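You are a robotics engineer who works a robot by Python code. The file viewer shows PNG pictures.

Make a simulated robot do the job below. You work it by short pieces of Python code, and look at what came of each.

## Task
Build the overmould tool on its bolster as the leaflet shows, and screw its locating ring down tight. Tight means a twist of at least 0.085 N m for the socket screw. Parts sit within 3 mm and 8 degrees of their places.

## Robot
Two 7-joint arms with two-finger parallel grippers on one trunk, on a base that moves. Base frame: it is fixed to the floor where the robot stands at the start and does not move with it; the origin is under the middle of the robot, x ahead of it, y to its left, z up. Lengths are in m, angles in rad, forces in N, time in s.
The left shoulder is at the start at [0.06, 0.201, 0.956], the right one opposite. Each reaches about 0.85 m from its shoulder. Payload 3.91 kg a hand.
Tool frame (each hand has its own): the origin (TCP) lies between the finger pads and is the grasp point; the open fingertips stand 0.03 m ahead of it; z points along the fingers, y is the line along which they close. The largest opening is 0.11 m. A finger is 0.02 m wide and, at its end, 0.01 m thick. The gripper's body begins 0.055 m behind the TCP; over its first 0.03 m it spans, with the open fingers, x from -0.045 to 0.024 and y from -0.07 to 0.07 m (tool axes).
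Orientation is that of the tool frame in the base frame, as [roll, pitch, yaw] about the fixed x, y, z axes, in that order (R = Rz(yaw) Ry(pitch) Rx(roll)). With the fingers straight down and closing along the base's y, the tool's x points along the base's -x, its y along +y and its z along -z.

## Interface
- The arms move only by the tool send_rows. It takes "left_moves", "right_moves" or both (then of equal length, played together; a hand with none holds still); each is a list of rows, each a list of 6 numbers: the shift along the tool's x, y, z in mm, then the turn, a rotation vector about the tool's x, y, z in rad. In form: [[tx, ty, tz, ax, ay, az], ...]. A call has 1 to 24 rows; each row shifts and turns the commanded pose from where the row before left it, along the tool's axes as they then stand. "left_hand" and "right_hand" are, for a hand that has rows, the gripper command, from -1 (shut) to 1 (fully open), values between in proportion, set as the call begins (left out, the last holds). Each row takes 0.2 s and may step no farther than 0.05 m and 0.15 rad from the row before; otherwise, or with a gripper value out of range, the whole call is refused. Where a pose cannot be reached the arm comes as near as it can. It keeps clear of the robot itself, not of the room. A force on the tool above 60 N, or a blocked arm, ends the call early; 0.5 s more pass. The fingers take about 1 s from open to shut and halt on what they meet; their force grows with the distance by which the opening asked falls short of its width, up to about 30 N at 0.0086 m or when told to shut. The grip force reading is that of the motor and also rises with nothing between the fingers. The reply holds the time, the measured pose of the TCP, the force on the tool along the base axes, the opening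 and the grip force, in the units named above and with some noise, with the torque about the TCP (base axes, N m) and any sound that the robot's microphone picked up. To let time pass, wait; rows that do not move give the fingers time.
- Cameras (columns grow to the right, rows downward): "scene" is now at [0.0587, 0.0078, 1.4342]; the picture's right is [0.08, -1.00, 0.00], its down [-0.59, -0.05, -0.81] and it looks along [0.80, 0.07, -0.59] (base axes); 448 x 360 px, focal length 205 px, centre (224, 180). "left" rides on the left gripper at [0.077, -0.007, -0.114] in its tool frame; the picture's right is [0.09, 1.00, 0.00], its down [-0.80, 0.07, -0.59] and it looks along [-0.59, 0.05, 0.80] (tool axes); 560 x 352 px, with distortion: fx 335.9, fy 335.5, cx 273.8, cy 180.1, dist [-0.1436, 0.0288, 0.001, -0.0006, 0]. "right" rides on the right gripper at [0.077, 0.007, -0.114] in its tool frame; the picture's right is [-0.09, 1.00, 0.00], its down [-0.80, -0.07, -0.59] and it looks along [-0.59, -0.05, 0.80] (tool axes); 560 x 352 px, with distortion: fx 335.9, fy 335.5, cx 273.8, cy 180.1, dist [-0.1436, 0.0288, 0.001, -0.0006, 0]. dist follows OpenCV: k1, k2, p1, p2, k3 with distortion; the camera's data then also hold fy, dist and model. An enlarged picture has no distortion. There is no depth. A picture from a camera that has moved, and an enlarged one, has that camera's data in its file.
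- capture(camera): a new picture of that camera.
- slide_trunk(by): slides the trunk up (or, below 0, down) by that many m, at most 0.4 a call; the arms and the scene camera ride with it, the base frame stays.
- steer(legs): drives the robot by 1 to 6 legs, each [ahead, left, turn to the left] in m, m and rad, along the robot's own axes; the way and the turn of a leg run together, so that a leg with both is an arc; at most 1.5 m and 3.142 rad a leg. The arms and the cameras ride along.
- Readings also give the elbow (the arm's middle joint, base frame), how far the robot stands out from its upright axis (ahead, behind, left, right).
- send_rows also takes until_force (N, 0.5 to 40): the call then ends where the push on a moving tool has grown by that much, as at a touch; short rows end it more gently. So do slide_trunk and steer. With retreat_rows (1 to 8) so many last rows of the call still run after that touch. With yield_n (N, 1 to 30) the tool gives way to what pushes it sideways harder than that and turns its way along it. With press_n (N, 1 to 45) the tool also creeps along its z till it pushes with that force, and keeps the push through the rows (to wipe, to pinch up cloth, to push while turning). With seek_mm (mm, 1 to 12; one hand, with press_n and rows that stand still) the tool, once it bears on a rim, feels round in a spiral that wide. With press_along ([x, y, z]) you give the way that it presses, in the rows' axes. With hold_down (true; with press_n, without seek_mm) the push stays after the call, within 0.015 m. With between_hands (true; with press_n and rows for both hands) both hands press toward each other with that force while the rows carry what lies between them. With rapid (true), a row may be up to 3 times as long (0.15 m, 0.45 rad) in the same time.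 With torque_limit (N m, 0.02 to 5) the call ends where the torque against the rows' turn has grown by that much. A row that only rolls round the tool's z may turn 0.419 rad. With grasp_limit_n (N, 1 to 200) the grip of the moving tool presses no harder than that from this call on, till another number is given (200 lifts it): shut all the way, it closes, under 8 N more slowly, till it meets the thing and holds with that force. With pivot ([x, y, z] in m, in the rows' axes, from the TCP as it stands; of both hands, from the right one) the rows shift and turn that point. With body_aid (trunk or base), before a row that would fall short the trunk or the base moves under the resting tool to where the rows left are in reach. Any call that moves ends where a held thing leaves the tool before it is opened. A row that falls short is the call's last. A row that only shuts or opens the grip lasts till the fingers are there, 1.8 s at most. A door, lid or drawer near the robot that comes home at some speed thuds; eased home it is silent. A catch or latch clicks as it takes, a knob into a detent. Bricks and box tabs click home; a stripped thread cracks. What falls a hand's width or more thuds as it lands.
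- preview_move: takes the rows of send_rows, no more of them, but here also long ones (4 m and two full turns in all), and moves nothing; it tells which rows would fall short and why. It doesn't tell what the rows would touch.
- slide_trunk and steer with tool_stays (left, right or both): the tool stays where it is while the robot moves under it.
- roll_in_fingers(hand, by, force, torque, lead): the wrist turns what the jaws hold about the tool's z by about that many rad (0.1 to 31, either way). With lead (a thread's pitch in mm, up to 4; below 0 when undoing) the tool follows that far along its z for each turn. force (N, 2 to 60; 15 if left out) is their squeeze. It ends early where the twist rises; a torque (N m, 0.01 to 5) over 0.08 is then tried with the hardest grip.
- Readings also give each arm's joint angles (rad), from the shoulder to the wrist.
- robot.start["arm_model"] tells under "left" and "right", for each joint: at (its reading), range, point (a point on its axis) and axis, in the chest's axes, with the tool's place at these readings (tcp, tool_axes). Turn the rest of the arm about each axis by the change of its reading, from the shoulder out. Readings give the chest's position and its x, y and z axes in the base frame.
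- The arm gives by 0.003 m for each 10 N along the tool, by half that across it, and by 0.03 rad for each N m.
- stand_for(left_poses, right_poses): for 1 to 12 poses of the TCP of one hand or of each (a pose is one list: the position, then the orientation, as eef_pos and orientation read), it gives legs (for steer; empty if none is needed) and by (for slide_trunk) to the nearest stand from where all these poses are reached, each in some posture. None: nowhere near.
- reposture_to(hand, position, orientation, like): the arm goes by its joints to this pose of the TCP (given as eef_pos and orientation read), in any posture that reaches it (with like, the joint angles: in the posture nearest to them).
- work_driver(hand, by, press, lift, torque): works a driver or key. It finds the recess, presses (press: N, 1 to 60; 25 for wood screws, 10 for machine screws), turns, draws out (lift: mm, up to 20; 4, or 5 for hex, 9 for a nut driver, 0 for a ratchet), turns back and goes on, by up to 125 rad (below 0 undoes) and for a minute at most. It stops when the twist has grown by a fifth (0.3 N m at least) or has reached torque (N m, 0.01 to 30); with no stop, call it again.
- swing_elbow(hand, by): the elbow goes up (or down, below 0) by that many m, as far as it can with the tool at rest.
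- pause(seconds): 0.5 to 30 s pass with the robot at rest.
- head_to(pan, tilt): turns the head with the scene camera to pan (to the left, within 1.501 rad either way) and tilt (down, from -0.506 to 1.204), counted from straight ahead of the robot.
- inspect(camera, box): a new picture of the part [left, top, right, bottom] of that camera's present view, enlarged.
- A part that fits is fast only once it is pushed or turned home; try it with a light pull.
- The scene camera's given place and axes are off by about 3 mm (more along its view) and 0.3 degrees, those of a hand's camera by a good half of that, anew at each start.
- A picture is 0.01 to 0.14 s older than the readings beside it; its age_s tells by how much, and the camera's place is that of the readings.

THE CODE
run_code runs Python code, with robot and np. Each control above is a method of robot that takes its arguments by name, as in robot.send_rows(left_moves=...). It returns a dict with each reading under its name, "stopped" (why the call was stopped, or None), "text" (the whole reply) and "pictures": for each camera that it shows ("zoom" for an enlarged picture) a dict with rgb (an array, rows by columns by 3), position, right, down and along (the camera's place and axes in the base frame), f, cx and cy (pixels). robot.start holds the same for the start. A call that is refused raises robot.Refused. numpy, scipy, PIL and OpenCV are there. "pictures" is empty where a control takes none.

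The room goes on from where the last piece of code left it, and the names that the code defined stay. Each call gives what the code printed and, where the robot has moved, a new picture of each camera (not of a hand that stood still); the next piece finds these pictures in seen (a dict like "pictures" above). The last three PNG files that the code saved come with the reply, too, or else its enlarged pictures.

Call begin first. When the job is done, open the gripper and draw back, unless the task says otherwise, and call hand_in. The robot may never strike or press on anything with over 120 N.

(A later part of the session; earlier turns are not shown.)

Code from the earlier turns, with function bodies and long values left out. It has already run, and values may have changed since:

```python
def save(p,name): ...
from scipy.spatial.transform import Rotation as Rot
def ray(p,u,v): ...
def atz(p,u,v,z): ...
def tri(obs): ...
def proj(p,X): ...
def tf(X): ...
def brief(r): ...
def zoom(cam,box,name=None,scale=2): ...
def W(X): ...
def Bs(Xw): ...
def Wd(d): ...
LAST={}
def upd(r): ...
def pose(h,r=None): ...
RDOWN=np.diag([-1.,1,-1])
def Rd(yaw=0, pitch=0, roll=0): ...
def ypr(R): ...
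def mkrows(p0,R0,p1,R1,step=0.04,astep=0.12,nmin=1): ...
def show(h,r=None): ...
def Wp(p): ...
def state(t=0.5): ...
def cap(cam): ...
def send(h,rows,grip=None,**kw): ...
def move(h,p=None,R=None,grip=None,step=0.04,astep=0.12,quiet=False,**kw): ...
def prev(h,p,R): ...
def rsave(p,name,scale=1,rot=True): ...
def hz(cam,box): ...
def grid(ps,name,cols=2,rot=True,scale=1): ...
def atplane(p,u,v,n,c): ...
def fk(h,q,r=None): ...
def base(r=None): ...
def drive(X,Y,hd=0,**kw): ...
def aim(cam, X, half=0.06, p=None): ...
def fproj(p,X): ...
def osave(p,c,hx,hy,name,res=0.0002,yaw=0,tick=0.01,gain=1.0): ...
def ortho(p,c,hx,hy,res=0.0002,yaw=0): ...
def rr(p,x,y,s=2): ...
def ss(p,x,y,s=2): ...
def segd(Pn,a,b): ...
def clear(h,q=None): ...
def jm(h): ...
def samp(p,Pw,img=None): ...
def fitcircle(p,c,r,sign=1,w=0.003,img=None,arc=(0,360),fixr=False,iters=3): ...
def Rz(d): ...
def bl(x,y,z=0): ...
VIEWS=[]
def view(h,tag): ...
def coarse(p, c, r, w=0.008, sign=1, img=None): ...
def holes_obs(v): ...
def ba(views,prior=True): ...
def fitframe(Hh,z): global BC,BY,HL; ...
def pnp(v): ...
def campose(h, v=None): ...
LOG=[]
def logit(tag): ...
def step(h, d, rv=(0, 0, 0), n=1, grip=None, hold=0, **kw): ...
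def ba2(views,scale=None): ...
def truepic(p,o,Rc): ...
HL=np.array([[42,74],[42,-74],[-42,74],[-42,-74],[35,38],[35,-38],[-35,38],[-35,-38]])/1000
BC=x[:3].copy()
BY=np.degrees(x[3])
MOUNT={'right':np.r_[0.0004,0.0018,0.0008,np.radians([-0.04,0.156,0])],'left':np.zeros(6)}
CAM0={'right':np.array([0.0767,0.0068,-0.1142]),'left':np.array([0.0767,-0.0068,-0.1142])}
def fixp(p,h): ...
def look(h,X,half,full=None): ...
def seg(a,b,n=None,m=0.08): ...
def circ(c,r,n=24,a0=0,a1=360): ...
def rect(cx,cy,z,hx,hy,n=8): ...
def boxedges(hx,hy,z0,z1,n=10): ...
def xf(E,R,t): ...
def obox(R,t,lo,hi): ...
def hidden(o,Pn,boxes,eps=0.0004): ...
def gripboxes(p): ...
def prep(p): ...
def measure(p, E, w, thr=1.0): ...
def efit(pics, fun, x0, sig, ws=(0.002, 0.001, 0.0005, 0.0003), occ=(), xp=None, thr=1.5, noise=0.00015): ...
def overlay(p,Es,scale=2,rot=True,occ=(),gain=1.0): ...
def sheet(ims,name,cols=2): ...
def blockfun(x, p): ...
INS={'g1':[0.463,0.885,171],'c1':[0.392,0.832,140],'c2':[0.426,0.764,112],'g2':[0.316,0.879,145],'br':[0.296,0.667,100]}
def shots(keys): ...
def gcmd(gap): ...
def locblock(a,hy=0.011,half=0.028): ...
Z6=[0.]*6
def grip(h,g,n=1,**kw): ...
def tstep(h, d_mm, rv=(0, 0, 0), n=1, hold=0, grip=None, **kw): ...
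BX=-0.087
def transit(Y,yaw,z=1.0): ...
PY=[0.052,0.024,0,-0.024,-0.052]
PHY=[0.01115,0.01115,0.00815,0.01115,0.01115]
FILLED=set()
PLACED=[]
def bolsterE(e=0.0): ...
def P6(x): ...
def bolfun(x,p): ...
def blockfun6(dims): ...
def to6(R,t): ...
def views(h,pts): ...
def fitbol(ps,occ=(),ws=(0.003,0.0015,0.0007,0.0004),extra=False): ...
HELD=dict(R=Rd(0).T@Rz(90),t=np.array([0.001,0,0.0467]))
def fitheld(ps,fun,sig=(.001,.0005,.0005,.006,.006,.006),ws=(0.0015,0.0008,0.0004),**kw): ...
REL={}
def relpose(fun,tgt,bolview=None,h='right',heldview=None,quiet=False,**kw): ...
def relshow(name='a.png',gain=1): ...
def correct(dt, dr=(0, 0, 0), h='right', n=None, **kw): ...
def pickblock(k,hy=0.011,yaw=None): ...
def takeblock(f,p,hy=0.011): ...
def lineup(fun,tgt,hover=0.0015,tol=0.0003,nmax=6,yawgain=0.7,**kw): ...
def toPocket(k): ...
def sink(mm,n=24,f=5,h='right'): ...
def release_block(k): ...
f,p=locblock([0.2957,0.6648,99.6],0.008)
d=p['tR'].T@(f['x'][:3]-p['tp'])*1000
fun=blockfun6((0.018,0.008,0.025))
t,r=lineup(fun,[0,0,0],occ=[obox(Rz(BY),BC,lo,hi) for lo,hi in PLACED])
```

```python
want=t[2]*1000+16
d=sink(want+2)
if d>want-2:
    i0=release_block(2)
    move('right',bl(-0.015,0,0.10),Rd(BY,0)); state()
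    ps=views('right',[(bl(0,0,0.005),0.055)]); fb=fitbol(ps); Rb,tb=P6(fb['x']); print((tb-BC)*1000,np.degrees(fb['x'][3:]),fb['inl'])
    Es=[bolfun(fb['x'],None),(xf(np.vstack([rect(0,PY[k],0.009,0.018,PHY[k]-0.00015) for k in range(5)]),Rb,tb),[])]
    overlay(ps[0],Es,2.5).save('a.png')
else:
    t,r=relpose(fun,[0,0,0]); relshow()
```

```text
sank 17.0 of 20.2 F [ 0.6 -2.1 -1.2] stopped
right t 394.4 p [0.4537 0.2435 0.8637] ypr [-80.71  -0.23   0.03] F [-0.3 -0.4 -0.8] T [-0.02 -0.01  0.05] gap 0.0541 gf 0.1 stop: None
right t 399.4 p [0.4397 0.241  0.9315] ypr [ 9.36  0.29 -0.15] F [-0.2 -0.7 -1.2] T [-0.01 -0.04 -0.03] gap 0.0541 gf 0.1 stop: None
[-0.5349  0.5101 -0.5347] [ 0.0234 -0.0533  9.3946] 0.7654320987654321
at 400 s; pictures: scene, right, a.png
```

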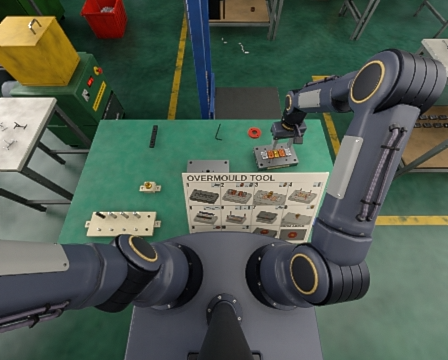

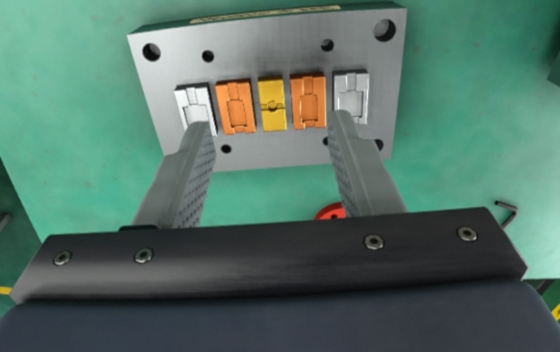

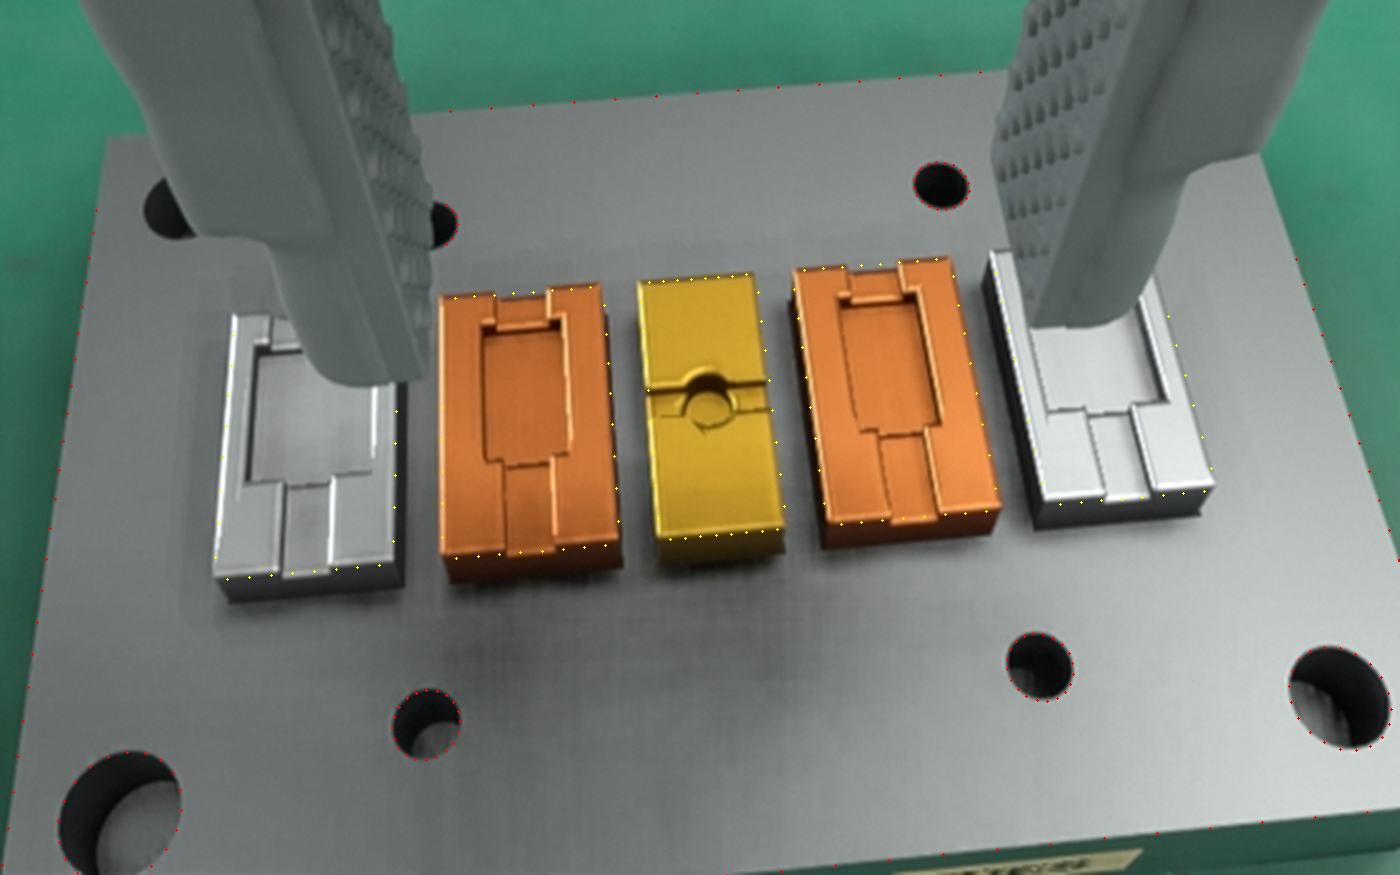

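```python
def toRack():
    transit(0.735,0)
    move('right',[0.42,0.84,1.02],Rd(0,0),quiet=True)
    drive(-0.33,0.735); jm('right'); show('right')
def fromRack(Y=0.47):
    pp,R=pose('right')
    move('right',[pp[0],pp[1],1.02],None,quiet=True)
    b=base(); move('right',[b[0]+0.507,0.84,1.02],Rd(0,0),quiet=True)
    drive(BX,0.735,until_force=10); transit(Y,0)
toRack()
move('right',[0.15,0.85,0.99],Rd(0,0)); state()
f=cap('right'); RA=[look('right',[0.17,y,0.83],0.06,f) for y in (0.79,0.91)]
grid(RA,'a.png',1,scale=2)
```

```text
base [-0.0859  0.7342 -0.002 ] stop: None
right q [-0.19, 0.768, -0.227, 1.428, -0.234, 0.983, 0.154] elbow [0.2022 0.4915 1.3803] {'upper': np.float64(0.175), 'fore': np.float64(0.188), 'hand': np.float64(0.178), 'cam': np.float64(0.125)} chest 1.1353
base [-0.3282  0.7368 -0.006 ] stop: None
right q [-0.7, 1.063, -0.155, 1.154, -0.164, 1.134, 0.689] elbow [-0.0459  0.6574  1.3563] {'upper': np.float64(0.343), 'fore': np.float64(0.242), 'hand': np.float64(0.148), 'cam': np.float64(0.258)} chest 1.1353
right t 411.4 p [0.1758 0.8406 1.0179] ypr [0.14 0.11 0.09] F [ 0.1 -0.2 -0.4] T [0.   0.04 0.  ] gap 0.0541 gf 0.1 stop: None
right t 412.0 p [0.1487 0.8496 0.9903] ypr [0.14 0.23 0.09] F [-0.9  0.4 -0.2] T [ 0.01  0.02 -0.01] gap 0.0541 gf 0.1 stop: None
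at 412 s; pictures: scene, right, left, a.png
```

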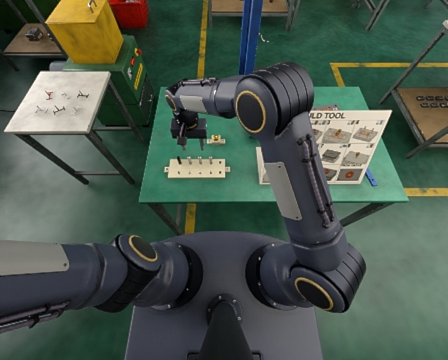

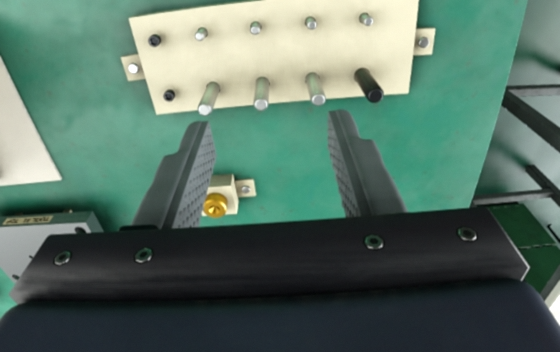

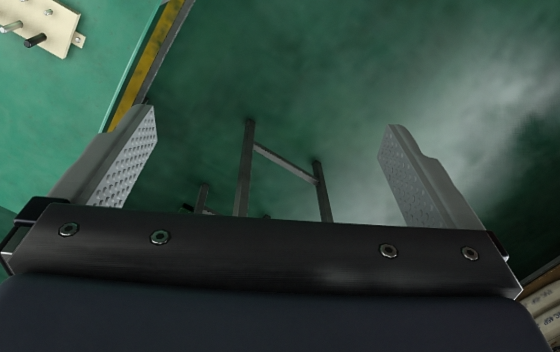

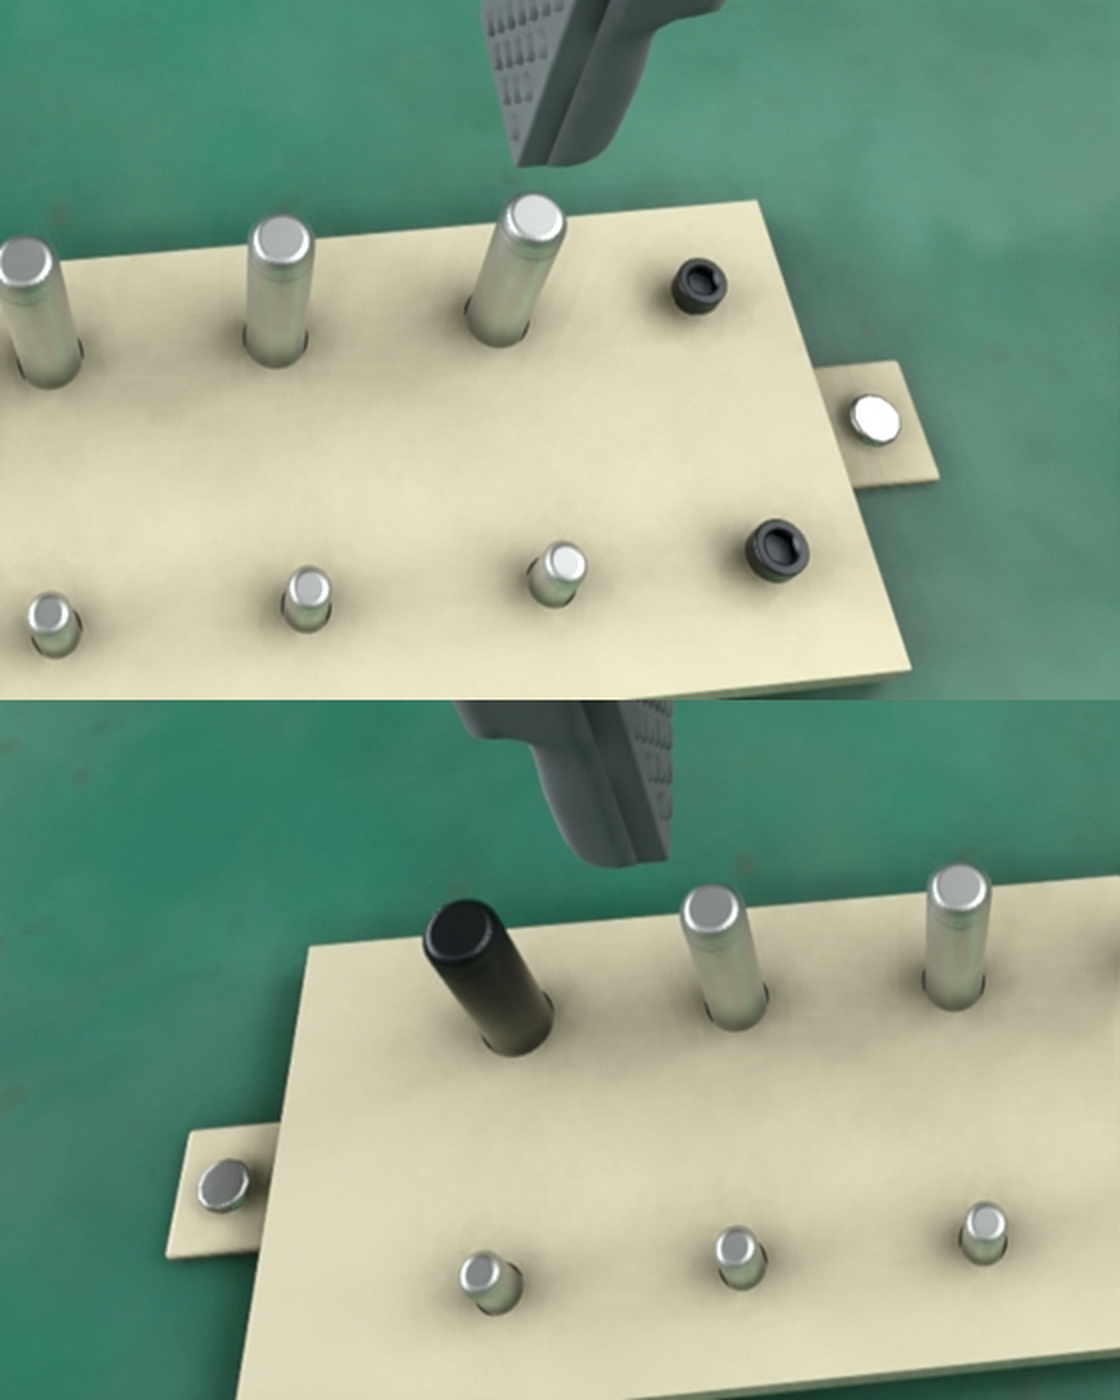

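```python
move('right',[0.15,0.80,0.98],Rd(90,10),grip=1); jm('right'); state()
f=cap('right'); RB=[look('right',[0.17,y,0.83],0.06,f) for y in (0.79,0.90)]
grid(RB,'a.png',1,scale=2)
```

```text
right t 415.6 p [0.152  0.8005 0.9815] ypr [89.82  9.8   0.21] F [-1.7  1.  -0.5] T [ 0.05 -0.02  0.  ] gap 0.11 gf 0.2 stop: None
right q [-0.339, 0.956, 0.258, 1.475, -0.482, 0.878, -0.731] elbow [-0.0112  0.5533  1.3493] {'upper': np.float64(0.313), 'fore': np.float64(0.17), 'hand': np.float64(0.152), 'cam': np.float64(0.106)} chest 1.1358
at 416 s; pictures: scene, right, a.png
```

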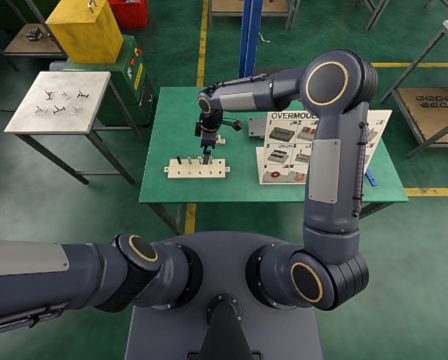

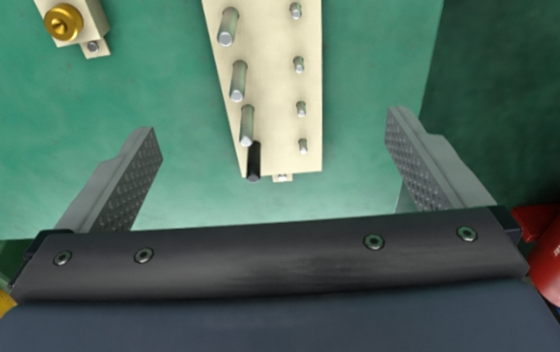

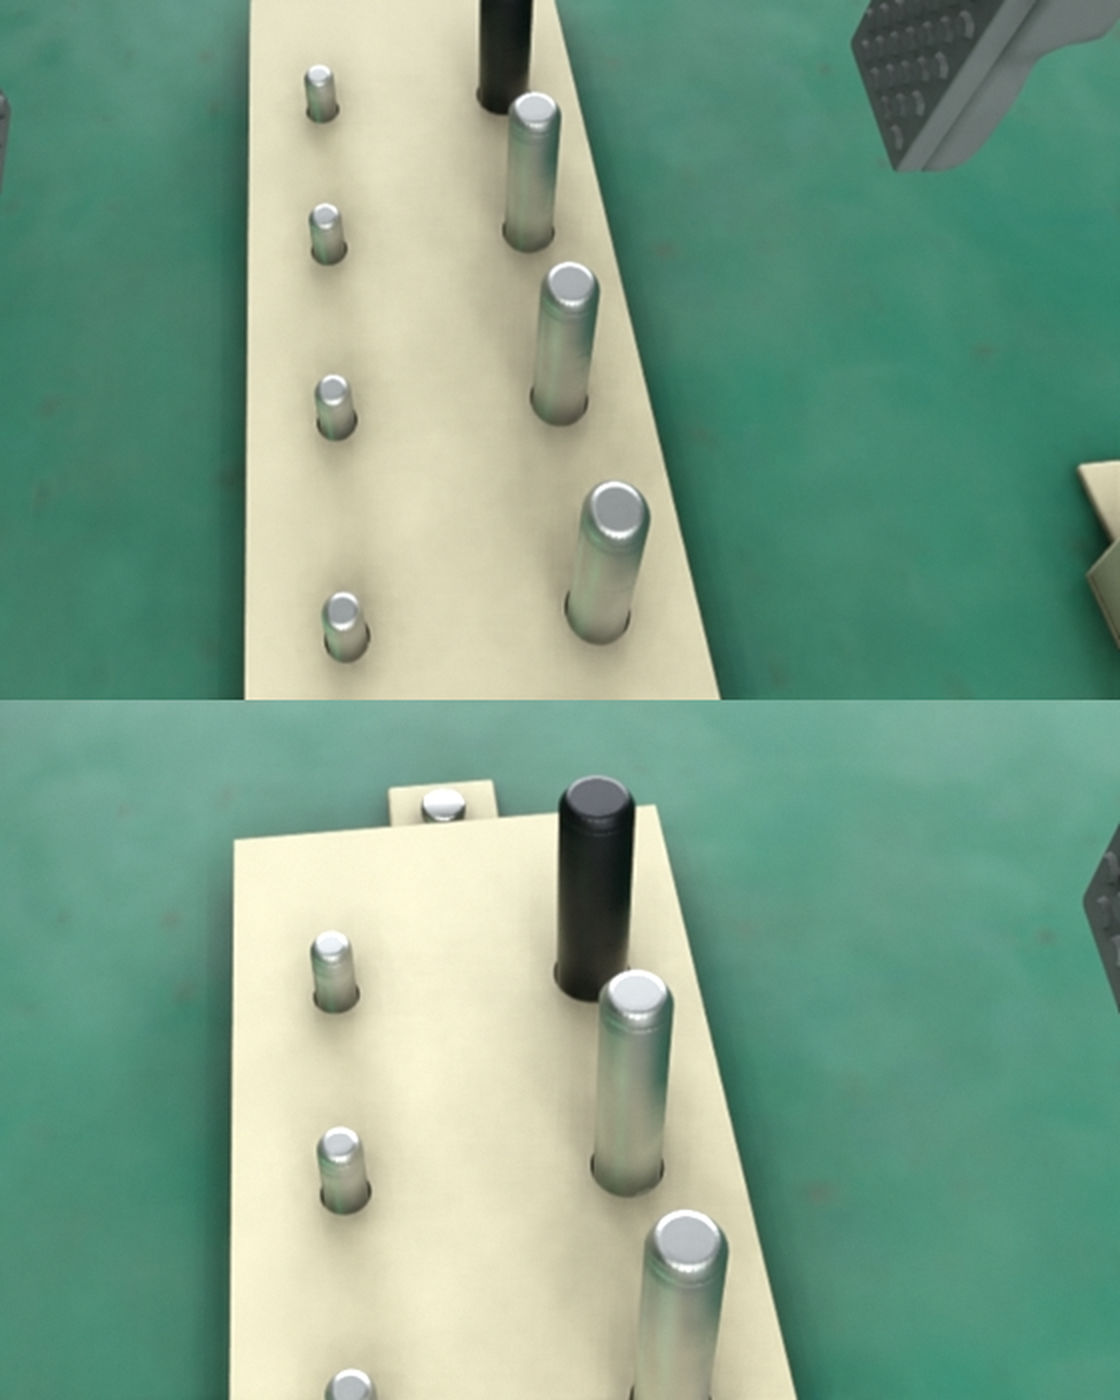

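```python
PINS={}
for n,a,b in [('d1',(0,565,561),(0,343,607)),('d2',(0,309,584),(0,333,388)),('d3',(1,735,1244),(1,340,1141)),('d4',(1,481,1271),(1,331,943)),
              ('p1',(0,534,217),(0,617,507)),('p2',(0,282,237),(0,571,283)),('p3',(1,711,907),(1,637,991)),('pb',(1,461,929),(1,597,795)),('corner',(1,310,946),(1,655,805))]:
    X,e=tri([rr(RA[a[0]],a[1],a[2]-700*a[0]),rr(RB[b[0]],b[1],b[2]-700*b[0])]); PINS[n]=X; print(n,X,e)
zr=PINS['corner'][2]
print(atz(*rr(RA[0],700,281),zr+0.007),atz(*rr(RA[0],779,547),zr+0.007),atz(*rr(RA[0],552,581),zr),atz(*rr(RA[0],497,320),zr))
```

```text
d1 [0.1288 0.7942 0.825 ] [0.8, 0.8]
d2 [0.1286 0.8392 0.825 ] [0.6, 0.6]
d3 [0.1283 0.8844 0.8254] [0.7, 0.7]
d4 [0.1279 0.9293 0.8255] [0.9, 0.9]
p1 [0.179  0.7945 0.8576] [0.8, 0.8]
p2 [0.1788 0.8395 0.858 ] [0.7, 0.7]
p3 [0.1784 0.8848 0.8583] [0.8, 0.8]
pb [0.1778 0.9294 0.859 ] [0.9, 0.9]
corner [0.198  0.9756 0.8094] [0.8, 0.8]
[0.1795 0.7533 0.8164] [0.1288 0.7528 0.8164] [0.128  0.7935 0.8094] [0.1775 0.7941 0.8094]
at 416 s; pictures: none, as the robot has not moved
```

```python
def cylE(R,t,o,r,z0,z1,n=10):
    # the two silhouette lines of a cylinder seen from o (object frame)
    c=R.T@(o-t); d=np.hypot(c[0],c[1]); a=np.arctan2(c[1],c[0]); b=np.arccos(min(r/d,1))
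    return np.vstack([seg((r*np.cos(a+s*b),r*np.sin(a+s*b),z0),(r*np.cos(a+s*b),r*np.sin(a+s*b),z1),n) for s in (1,-1)]),np.degrees(a)
def pintop(r,c,hvis):
    def fun(x,p):  # origin: centre of the top face
        R,t=P6(x); S_,a=cylE(R,t,p['position'],r,-hvis,-c-0.001,14)
        return xf(np.vstack([S_,circ([0,0,0],r-c,24),circ([0,0,-hvis],r,12,a-70,a+70)]),R,t),[]
    return fun
move('right',[0.1285,0.794,0.92],Rd(0,0),grip=gcmd(0.024)); move('right',[0.1285,0.794,0.868],Rd(0,0)); jm('right'); state()
p=look('right',[0.1285,0.794,0.82],0.014)
fn=pintop(0.004,0.0012,0.015)
f=efit([p],fn,[0.1285,0.794,0.826,0,0,0],[.003,.003,.0003,.02,.02,1e-4],ws=(0.002,0.0012,0.0006)); print(f['x'],f['inl'],p['tR'].T@(f['x'][:3]-p['tp'])*1000)
overlay(p,[fn(f['x'],p)],2).save('a.png')
```

```text
right t 419.3 p [0.1275 0.7934 0.9186] ypr [ 0.2   0.23 -0.21] F [-0.7  1.2  0.3] T [-0.    0.01 -0.01] gap 0.0237 gf 0.1 stop: None
right t 420.2 p [0.1282 0.7958 0.868 ] ypr [-0.26 -0.11  0.21] F [-0.3 -0.2  0.4] T [0.01 0.   0.02] gap 0.0237 gf 0.0 stop: None
right q [-0.66, 1.187, -0.218, 1.492, -0.148, 0.66, 0.684] elbow [-0.0256  0.6704  1.3204] {'upper': np.float64(0.309), 'fore': np.float64(0.168), 'hand': np.float64(0.096), 'cam': np.float64(0.204)} chest 1.1358
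[0.1289 0.7945 0.8261 0.0119 0.0309 0.    ] 0.7580645161290323 [-0.9506 -1.0716 42.9838]
at 421 s; pictures: scene, right, a.png
```

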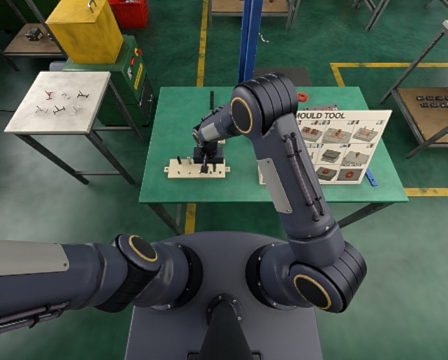

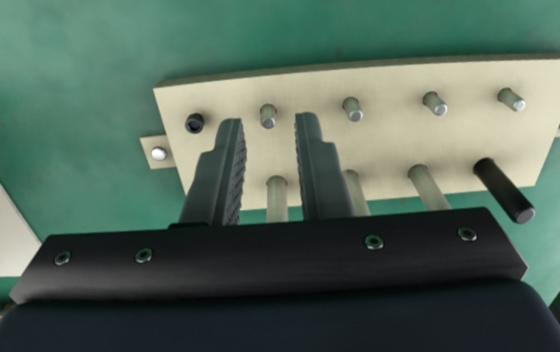

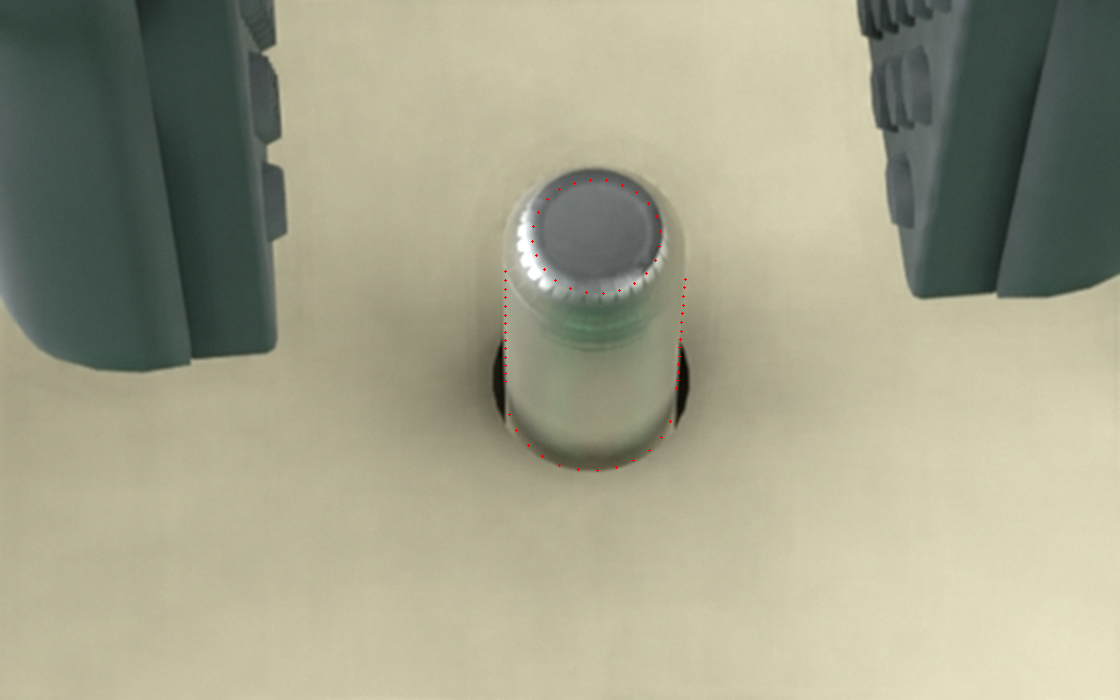

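```python
d=p['tR'].T@(f['x'][:3]-p['tp'])*1000
tstep('right',[d[0],d[1],0]); tstep('right',[0,0,d[2]-20],n=8,until_force=5); show('right')
grip('right',-1)
tstep('right',[0,0,-15],n=6); show('right'); tstep('right',[0,0,-60],n=4); state(); show('right')
pp,R=pose('right'); p=look('right',pp+R@[0,0,0.032],0.014)
def pinfun(r,L,c=0.0014,ch=0.0025,top=True):
    def fun(x,p):  # origin: centre of the bottom face
        R,t=P6(x); S_,a=cylE(R,t,p['position'],r,ch+0.0005,L-ch,20)
        E=[S_,circ([0,0,ch],r,14,a-60,a+60)]
        if top: E.append(circ([0,0,L],r-c,16))
        return xf(np.vstack(E),R,t),[]
    return fun
x0=to6(p['tR']@RDOWN,p['tp']+p['tR']@[0,0,0.044])
overlay(p,[pinfun(0.004,0.024)(x0,p)],2).save('a.png')
```

```text
right t 423.1 p [0.1283 0.794  0.8447] ypr [-0.26 -0.    0.21] F [0.3 0.7 0.9] T [0. 0. 0.] gap 0.0237 gf 0.0 stop: None
right t 424.6 p [0.1286 0.794  0.8443] ypr [-0.26 -0.11  0.21] F [-0.4 -0.3 -1.2] T [ 0.01  0.   -0.01] gap 0.0066 gf 30.2 stop: None
right t 426.1 p [0.1293 0.7938 0.8595] ypr [-0.26 -0.11  0.21] F [ 0.3  0.4 -0.2] T [-0.01  0.02 -0.03] gap 0.0066 gf 30.0 stop: None
right t 427.8 p [0.1289 0.7922 0.9199] ypr [-0.26 -0.11  0.21] F [-0.5 -0.1 -0.8] T [-0.01 -0.    0.  ] gap 0.0066 gf 29.9 stop: None
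at 428 s; pictures: scene, right, a.png
```

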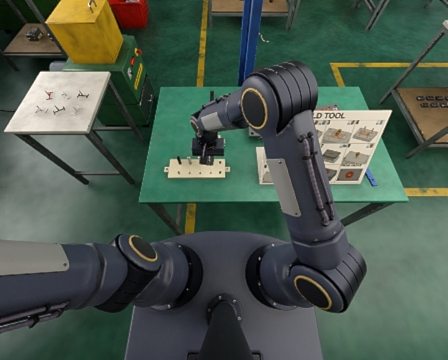

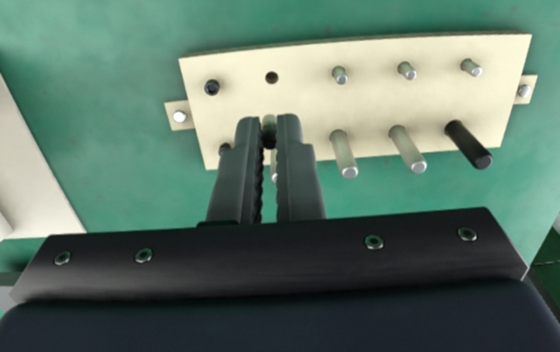

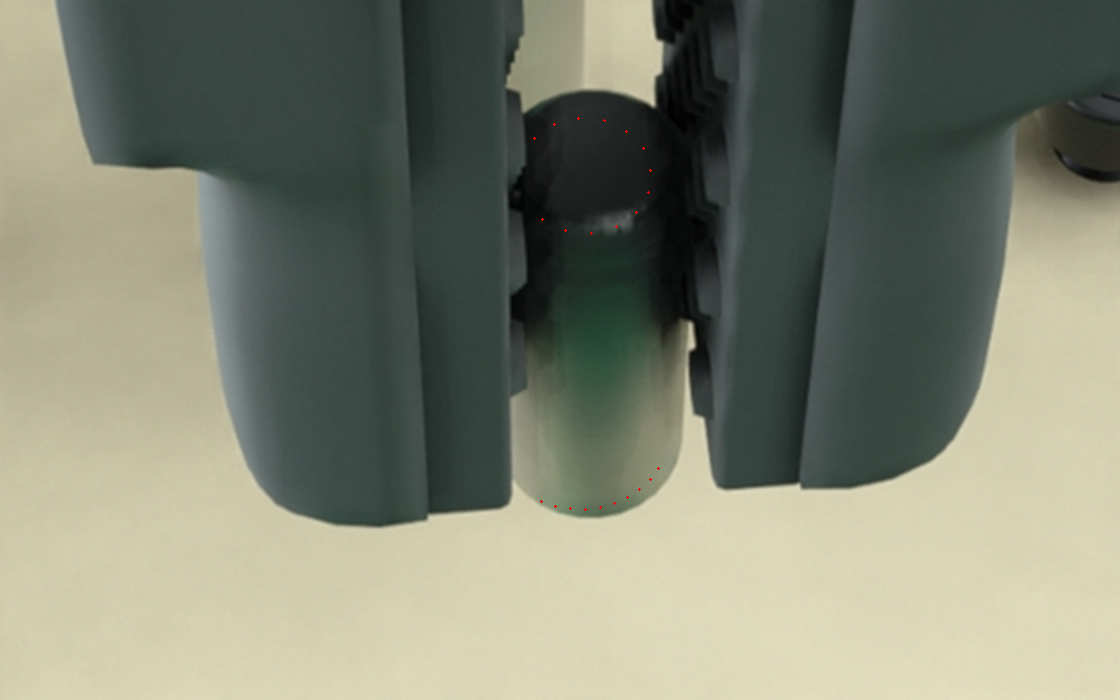

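```python
HELD['R']=RDOWN.copy(); HELD['t']=np.array([0.0003,0,0.0435])
fun=pinfun(0.004,0.025)
fromRack(0.47)
k=5
move('right',bl(*HL[k],0.0435+0.03),Rd(BY,0),quiet=True); jm('right')
def pinkw(): 
    return dict(sig=(.001,.001,.0002,.008,.008,1e-5),ws=(0.001,0.0006,0.0003))
pp,R=pose('right')
t,r=relpose(fun,[*HL[k],0],heldview=(pp+R@[0,0,0.034],0.014),**pinkw()); relshow()
```

```text
base [-0.0924  0.7335 -0.004 ] stop: None
base [-0.0857  0.4741  0.001 ] stop: None
right q [-0.208, 0.77, -0.267, 1.426, -0.201, 0.976, 0.127] elbow [0.2095 0.2356 1.3776] {'upper': np.float64(0.172), 'fore': np.float64(0.193), 'hand': np.float64(0.184), 'cam': np.float64(0.131)} chest 1.1362
right q [0.012, 0.965, -0.218, 1.299, -0.225, 0.85, -0.143] elbow [0.2575 0.2056 1.316 ] {'upper': np.float64(0.137), 'fore': np.float64(0.15), 'hand': np.float64(0.197), 'cam': np.float64(0.154)} chest 1.1363
off mm [-1.17 -0.64 30.76] deg [-0.01 -0.06 -0.19] | held [ 1.18 -0.02 43.51] 21 0.9 | bol [-0.3 -0.5 -1. ] 108 0.73 F [ 0.2  0.9 -0.1]
at 445 s; pictures: scene, right, left, a.png
```

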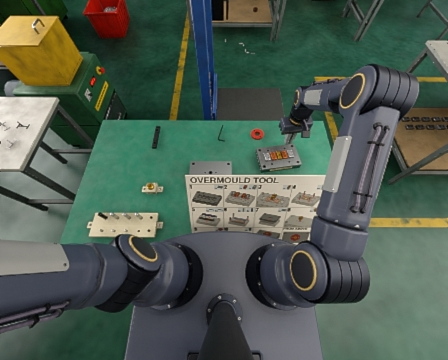

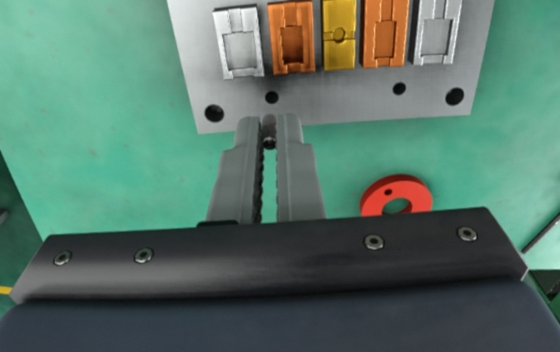

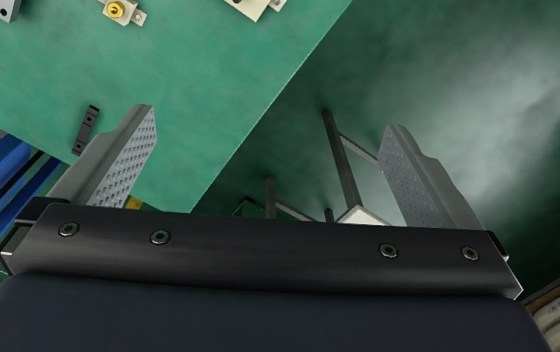

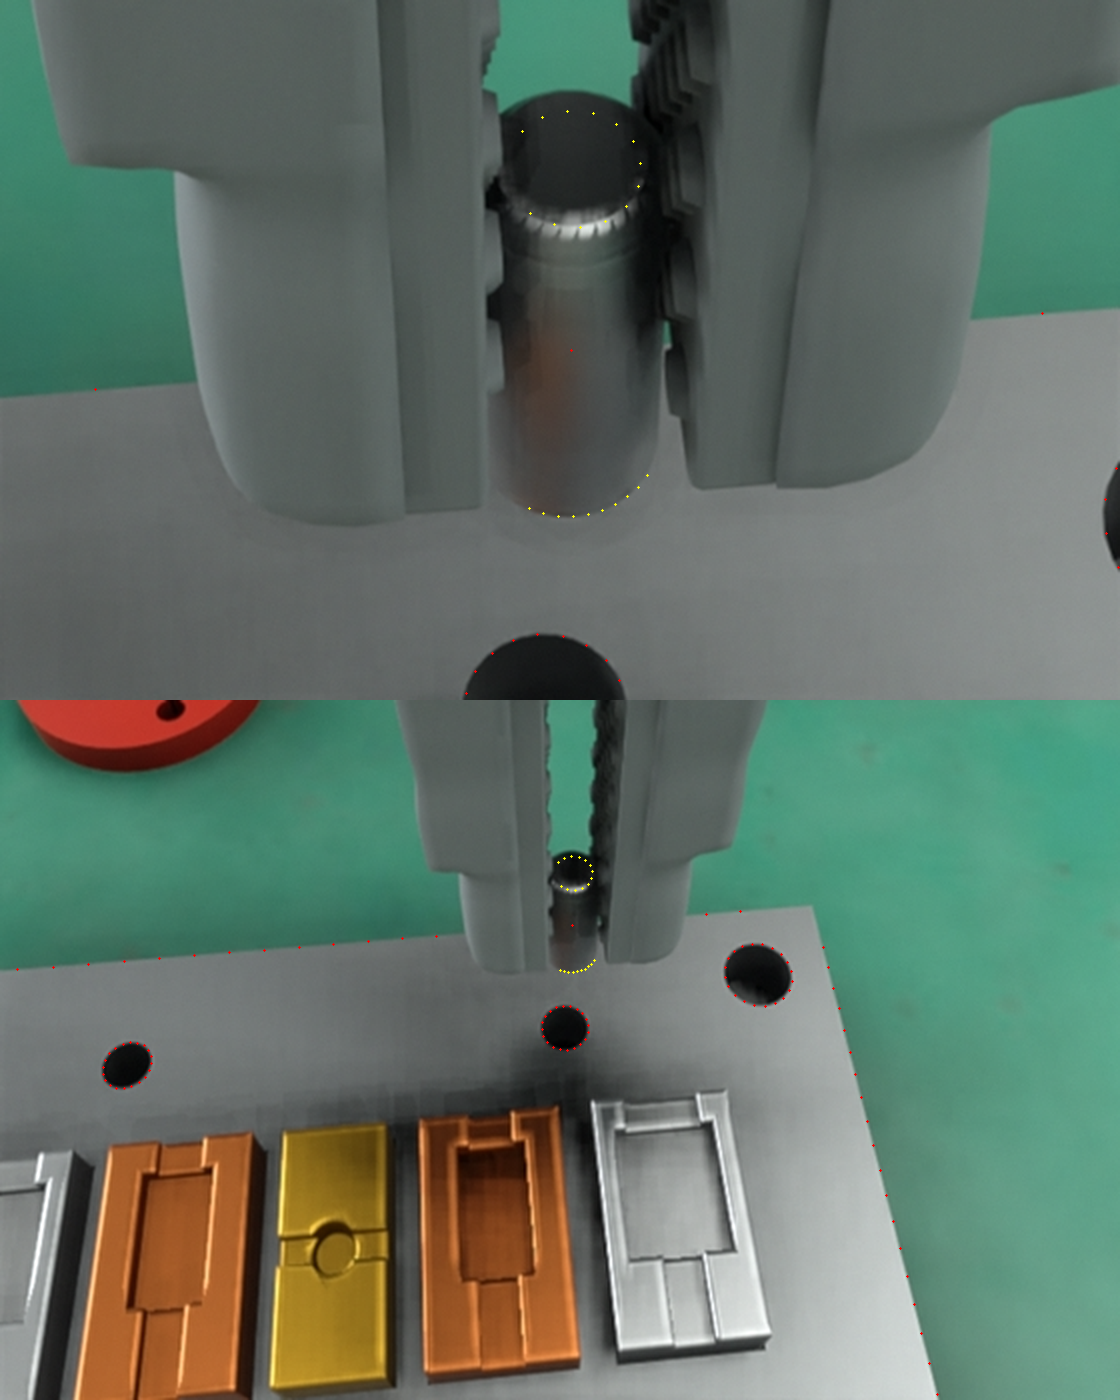

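```python
def camR(p): return np.array([p[k] for k in ('right','down','along')]).T
Rs=Rot.from_matrix([v['R'].T@camR(v['full']) for v in VIEWS]+[l[3].T@l[5] for l in LOG])
CR={'right':Rs.mean().as_matrix()}; print(CR['right'].T, np.degrees((Rs*Rs.mean().inv()).as_rotvec().std(0)))
Mx=np.diag([1,-1,1.]); CR['left']=Mx@CR['right']@np.diag([-1,1,1.]); print(CR['left'].T)
def fixp(p,h):
    if h=='scene': return p
    pp,R0=pose(h); m=MOUNT[h]; q=dict(p)
    Rc=camR(p); U,_,Vt=np.linalg.svd(Rc); Rc=U@Vt
    R=Rot.from_matrix([R0,Rc@CR[h].T]).mean().as_matrix()
    q['position']=0.5*(p['position']+pp+R@CAM0[h])+R@m[:3]
    q['right'],q['down'],q['along']=(R@Rot.from_rotvec(m[3:]).as_matrix()@CR[h]).T
    q['tR']=R; q['tp']=q['position']-R@(CAM0[h]+m[:3]); q['gap']=LAST[h+'_finger_gap']; q['h']=h
    return q
def pinfun(r,L,c=0.0007):
    def fun(x,p):  # origin: centre of the bottom face
        R,t=P6(x); S_,a=cylE(R,t,p['position'],r,0.003,L-0.003,20)
        E=[S_,circ([0,0,0.0003],r-c,14,a-35,a+35),circ([0,0,L-0.0003],r-c,14,a+150,a+210)]
        return xf(np.vstack(E),R,t),[obox(R,t,[-r*.7,-r*.7,0.002],[r*.7,r*.7,L-0.002])]
    return fun
fun=pinfun(0.004,0.025); HELD['t']=np.array([0.0007,0,0.0435])
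def pinview(): 
    pp,R=pose('right'); return (pp+R@(HELD['t']-[0,0,0.010]),0.014)
def lineup(fun,tgt,hover=0.0015,tol=0.0003,nmax=6,yawgain=0.7,tiltgain=0.5,hv=None,first=0.005,**kw):
    t,r=relpose(fun,tgt,heldview=hv and hv(),**kw); HELD['t']=REL['fh']['tt'].copy()
    correct(-t+[0,0,first],-r*[tiltgain,tiltgain,1 if yawgain else 0])
    for i in range(nmax):
        t,r=relpose(fun,tgt,heldview=hv and hv(),**kw)
        if np.abs(t[:2]).max()<tol and t[2]<hover+0.001 and abs(r[2]*yawgain)<np.radians(0.25): break
        correct(-t*[0.65,0.65,0]+[0,0,max(min(hover-t[2],0.0005),-0.002)],-r*[0,0,yawgain])
    else: t,r=relpose(fun,tgt,heldview=hv and hv(),**kw)
    return t,r
PK=dict(sig=(.0004,.0002,.0001,.003,.003,1e-5),ws=(0.0006,0.0003))
t,r=lineup(fun,[*HL[k],0],hover=0.002,tol=0.0004,yawgain=0,hv=pinview,**PK); relshow()
```

```text
[[-0.0882  0.9961 -0.0003]
 [-0.8007 -0.0711 -0.5948]
 [-0.5925 -0.0523  0.8039]] [0.0573 0.0575 0.0533]
[[ 0.0882  0.9961  0.0003]
 [-0.8007  0.0711 -0.5948]
 [-0.5925  0.0523  0.8039]]
off mm [-0.81 -0.38 30.  ] deg [-0.13 -0.13 -0.12] | held [ 0.72  0.01 43.49] 28 1.0 | bol [ 0.  -0.5 -0.6] 109 0.73 F [-0.3  0.9  0.3]
off mm [0.13 0.88 5.39] deg [ 0.29 -0.09 -0.12] | held [ 0.78  0.02 43.48] 28 1.0 | bol [-0.6 -0.5 -0.5] 84 0.7 F [ 0.1 -0.3  0.1]
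off mm [-0.08  0.16  3.66] deg [ 0.3  -0.07 -0.14] | held [ 0.77  0.02 43.48] 28 1.0 | bol [ 0.6  0.3 -0.2] 85 0.72 F [-0.6 -0.3 -0.3]
off mm [-0.19  0.48  2.  ] deg [ 0.29 -0.09 -0.14] | held [ 0.79  0.03 43.48] 28 1.0 | bol [ 0.4 -0.4 -0.2] 77 0.69 F [ 0.   0.2 -0.1]
off mm [ 0.49 -0.09  1.49] deg [ 0.29 -0.05 -0.15] | held [ 0.77  0.01 43.48] 28 1.0 | bol [ 0.1  0.3 -1.1] 81 0.65 F [ 0.4 -0.1 -0.1]
off mm [0.46 0.22 1.79] deg [ 0.3  -0.04 -0.13] | held [ 0.76  0.01 43.48] 28 1.0 | bol [ 0.2  0.4 -0.5] 83 0.66 F [-0.3  0.5  0.3]
off mm [-0.94 -0.43  2.09] deg [ 0.33 -0.07 -0.23] | held [ 0.78  0.02 43.48] 28 1.0 | bol [ 0.4  0.  -1.1] 80 0.69 F [ 0.5 -0.   0. ]
off mm [ 0.14 -0.14  2.39] deg [ 0.27 -0.06 -0.13] | held [ 0.78  0.01 43.48] 28 1.0 | bol [-0.1  0.8 -0.3] 80 0.68 F [ 0.9  0.3 -0.4]
at 453 s; pictures: scene, right, a.png
```

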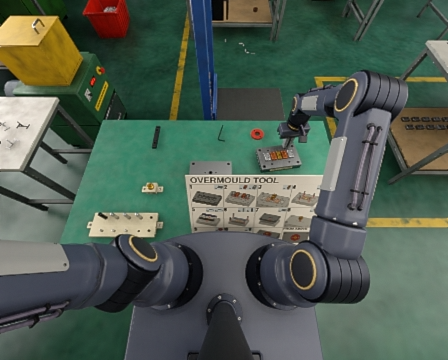

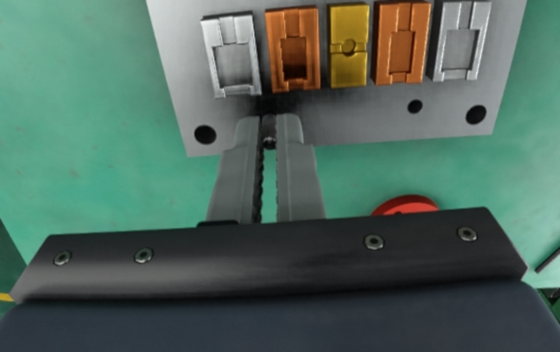

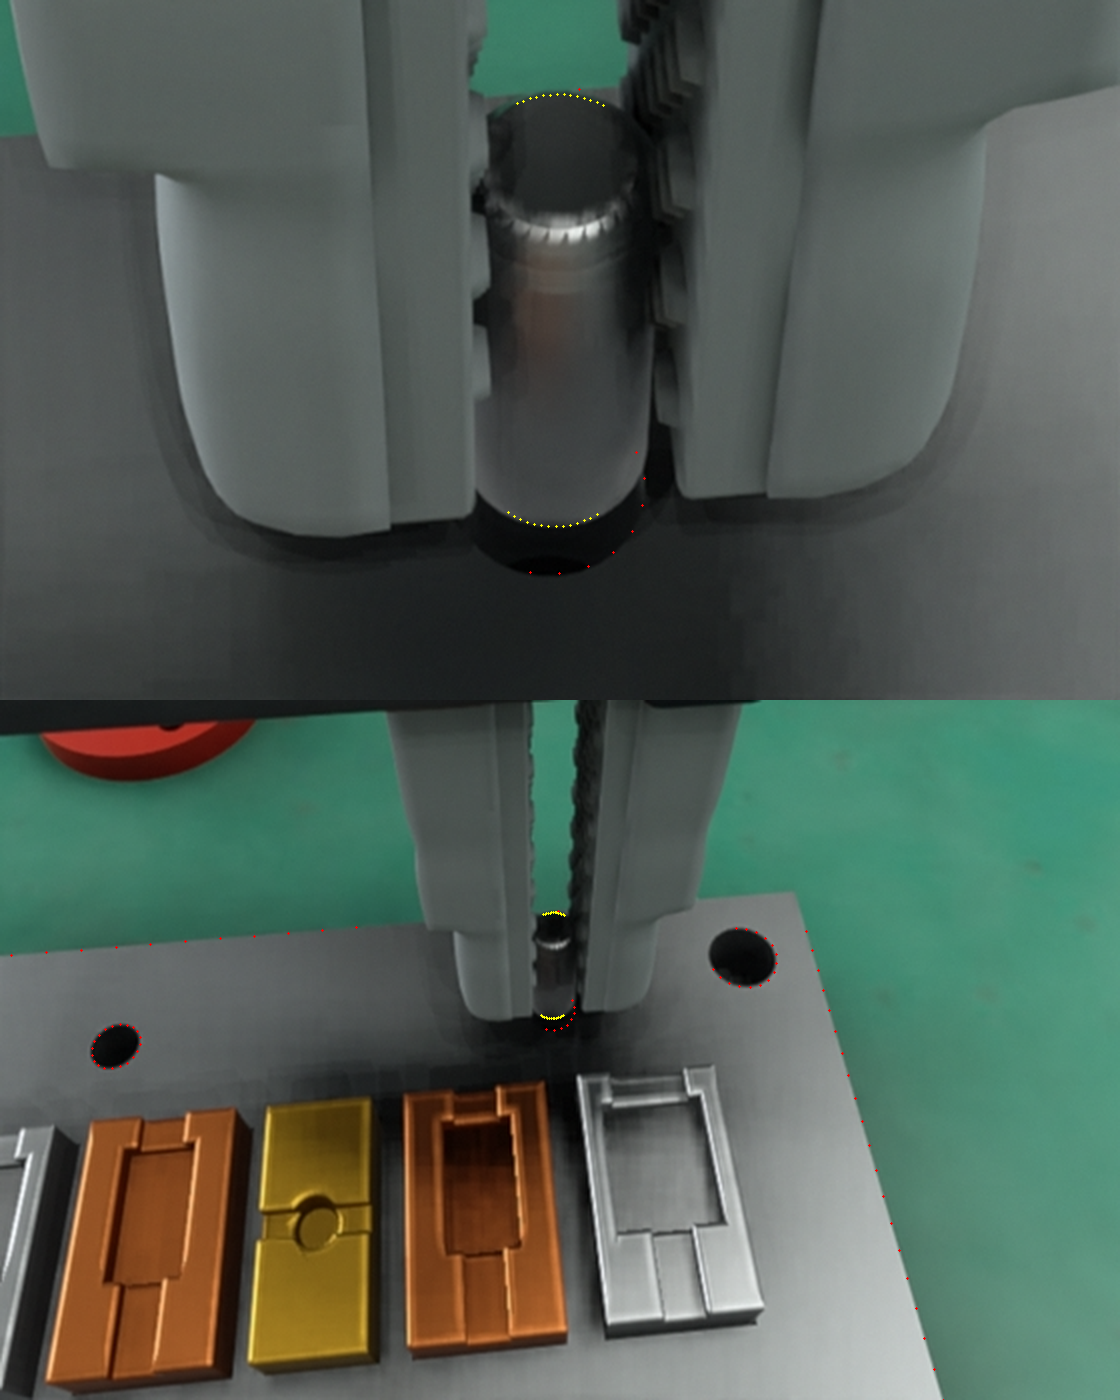

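```python
want=t[2]*1000+12.3
d=sink(want,n=20)
if d>want-2:
    grip('right',gcmd(0.022)); tstep('right',[0,0,-25],n=3); state()
    ps=views('right',[(bl(*HL[k],0.005),0.016),(bl(*HL[k]),0.055)])
    FILLED.add(('h',k)); fb=fitbol(ps[1:]); Rb,tb=P6(fb['x'])
    Es=[(xf(circ([*HL[k],z],0.0033,24),Rb,tb),[]) for z in (0.006,0.009,0.012)]
    overlay(ps[0],Es,2).save('a.png')
```

```text
sank 13.2 of 14.7 F [-0.8 -1.6  0.1] 
right t 459.3 p [0.4949 0.2114 0.8619] ypr [9.25 0.17 0.21] F [ 1.  -1.   0.1] T [0.01 0.01 0.01] gap 0.0216 gf 0.0 stop: None
at 461 s; pictures: scene, right, a.png
```

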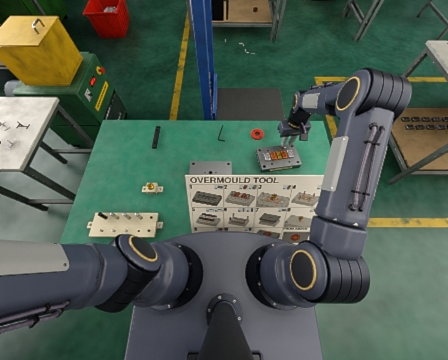

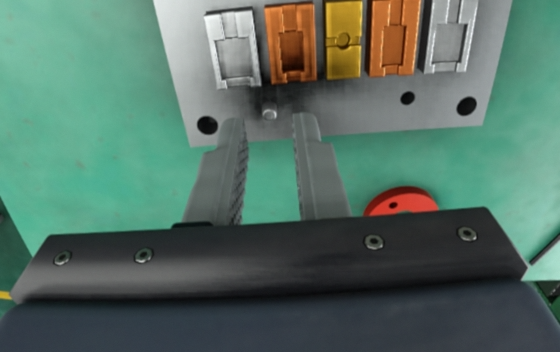

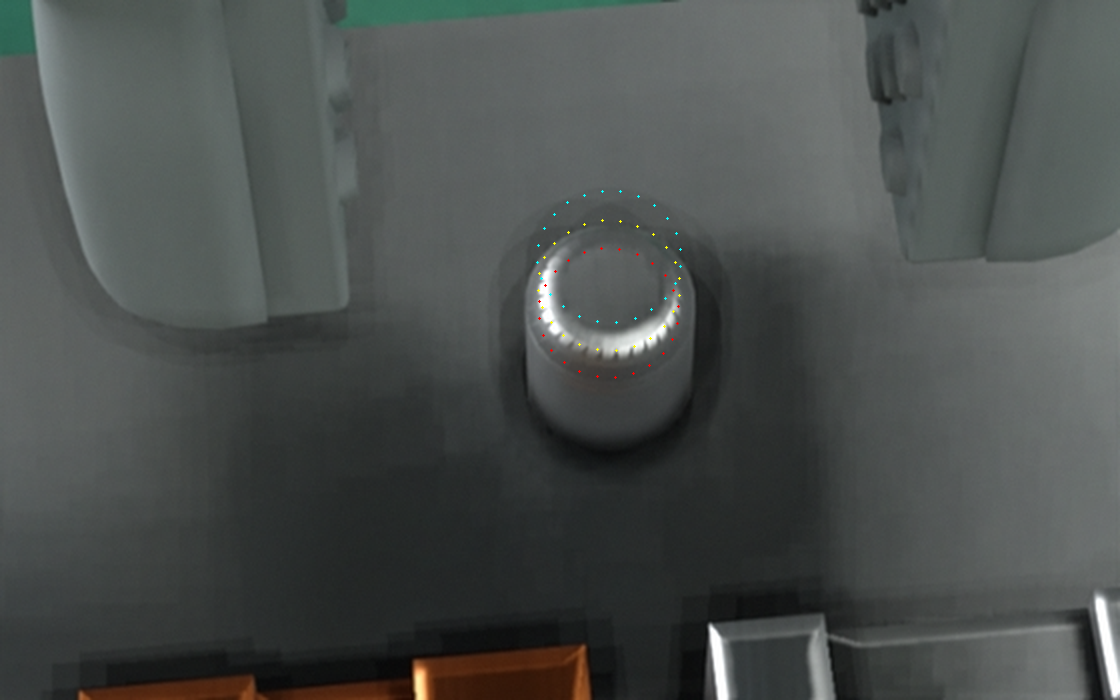

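```python
grip('right',-1)
step('right',Rz(BY)@[0,0.003,0])
sink(22,n=24,f=3); show('right')
send('right',[Z6]*6,press_n=12); show('right')
tstep('right',[0,0,-25],n=3); grip('right',gcmd(0.024))
ps=views('right',[(bl(*HL[k],0.005),0.016),(bl(*HL[k]),0.055)])
fb=fitbol(ps[1:]); Rb,tb=P6(fb['x'])
Es=[(xf(circ([*HL[k],z],0.0033,24),Rb,tb),[]) for z in (0.006,0.009,0.012)]
overlay(ps[0],Es,2).save('a.png')
```

```text
right t 462.1 p [0.496  0.2121 0.8868] ypr [9.25 0.06 0.21] F [-0.2  0.4  0. ] T [ 0.01 -0.01  0.02] gap 0.0 gf 23.8 stop: None
sank 18.7 of 22 F [-0.3 -0.5 -0.2] stopped
right t 468.4 p [0.494  0.2145 0.8693] ypr [9.25 0.06 0.21] F [-0.3 -0.5 -0.2] T [0.02 0.02 0.01] gap 0.0 gf 22.9 stop: None
right t 469.8 p [0.4955 0.2145 0.8687] ypr [ 9.19 -0.11  0.03] F [-4.  -0.6 10.5] T [-0.01  0.14  0.01] gap 0.0 gf 23.2 stop: None
right t 472.2 p [0.4954 0.2147 0.8893] ypr [ 9.19 -0.11  0.15] F [ 0.3 -0.5  0.4] T [ 0.01 -0.03 -0.03] gap 0.0241 gf 0.0 stop: None
at 472 s; pictures: scene, a.png
```

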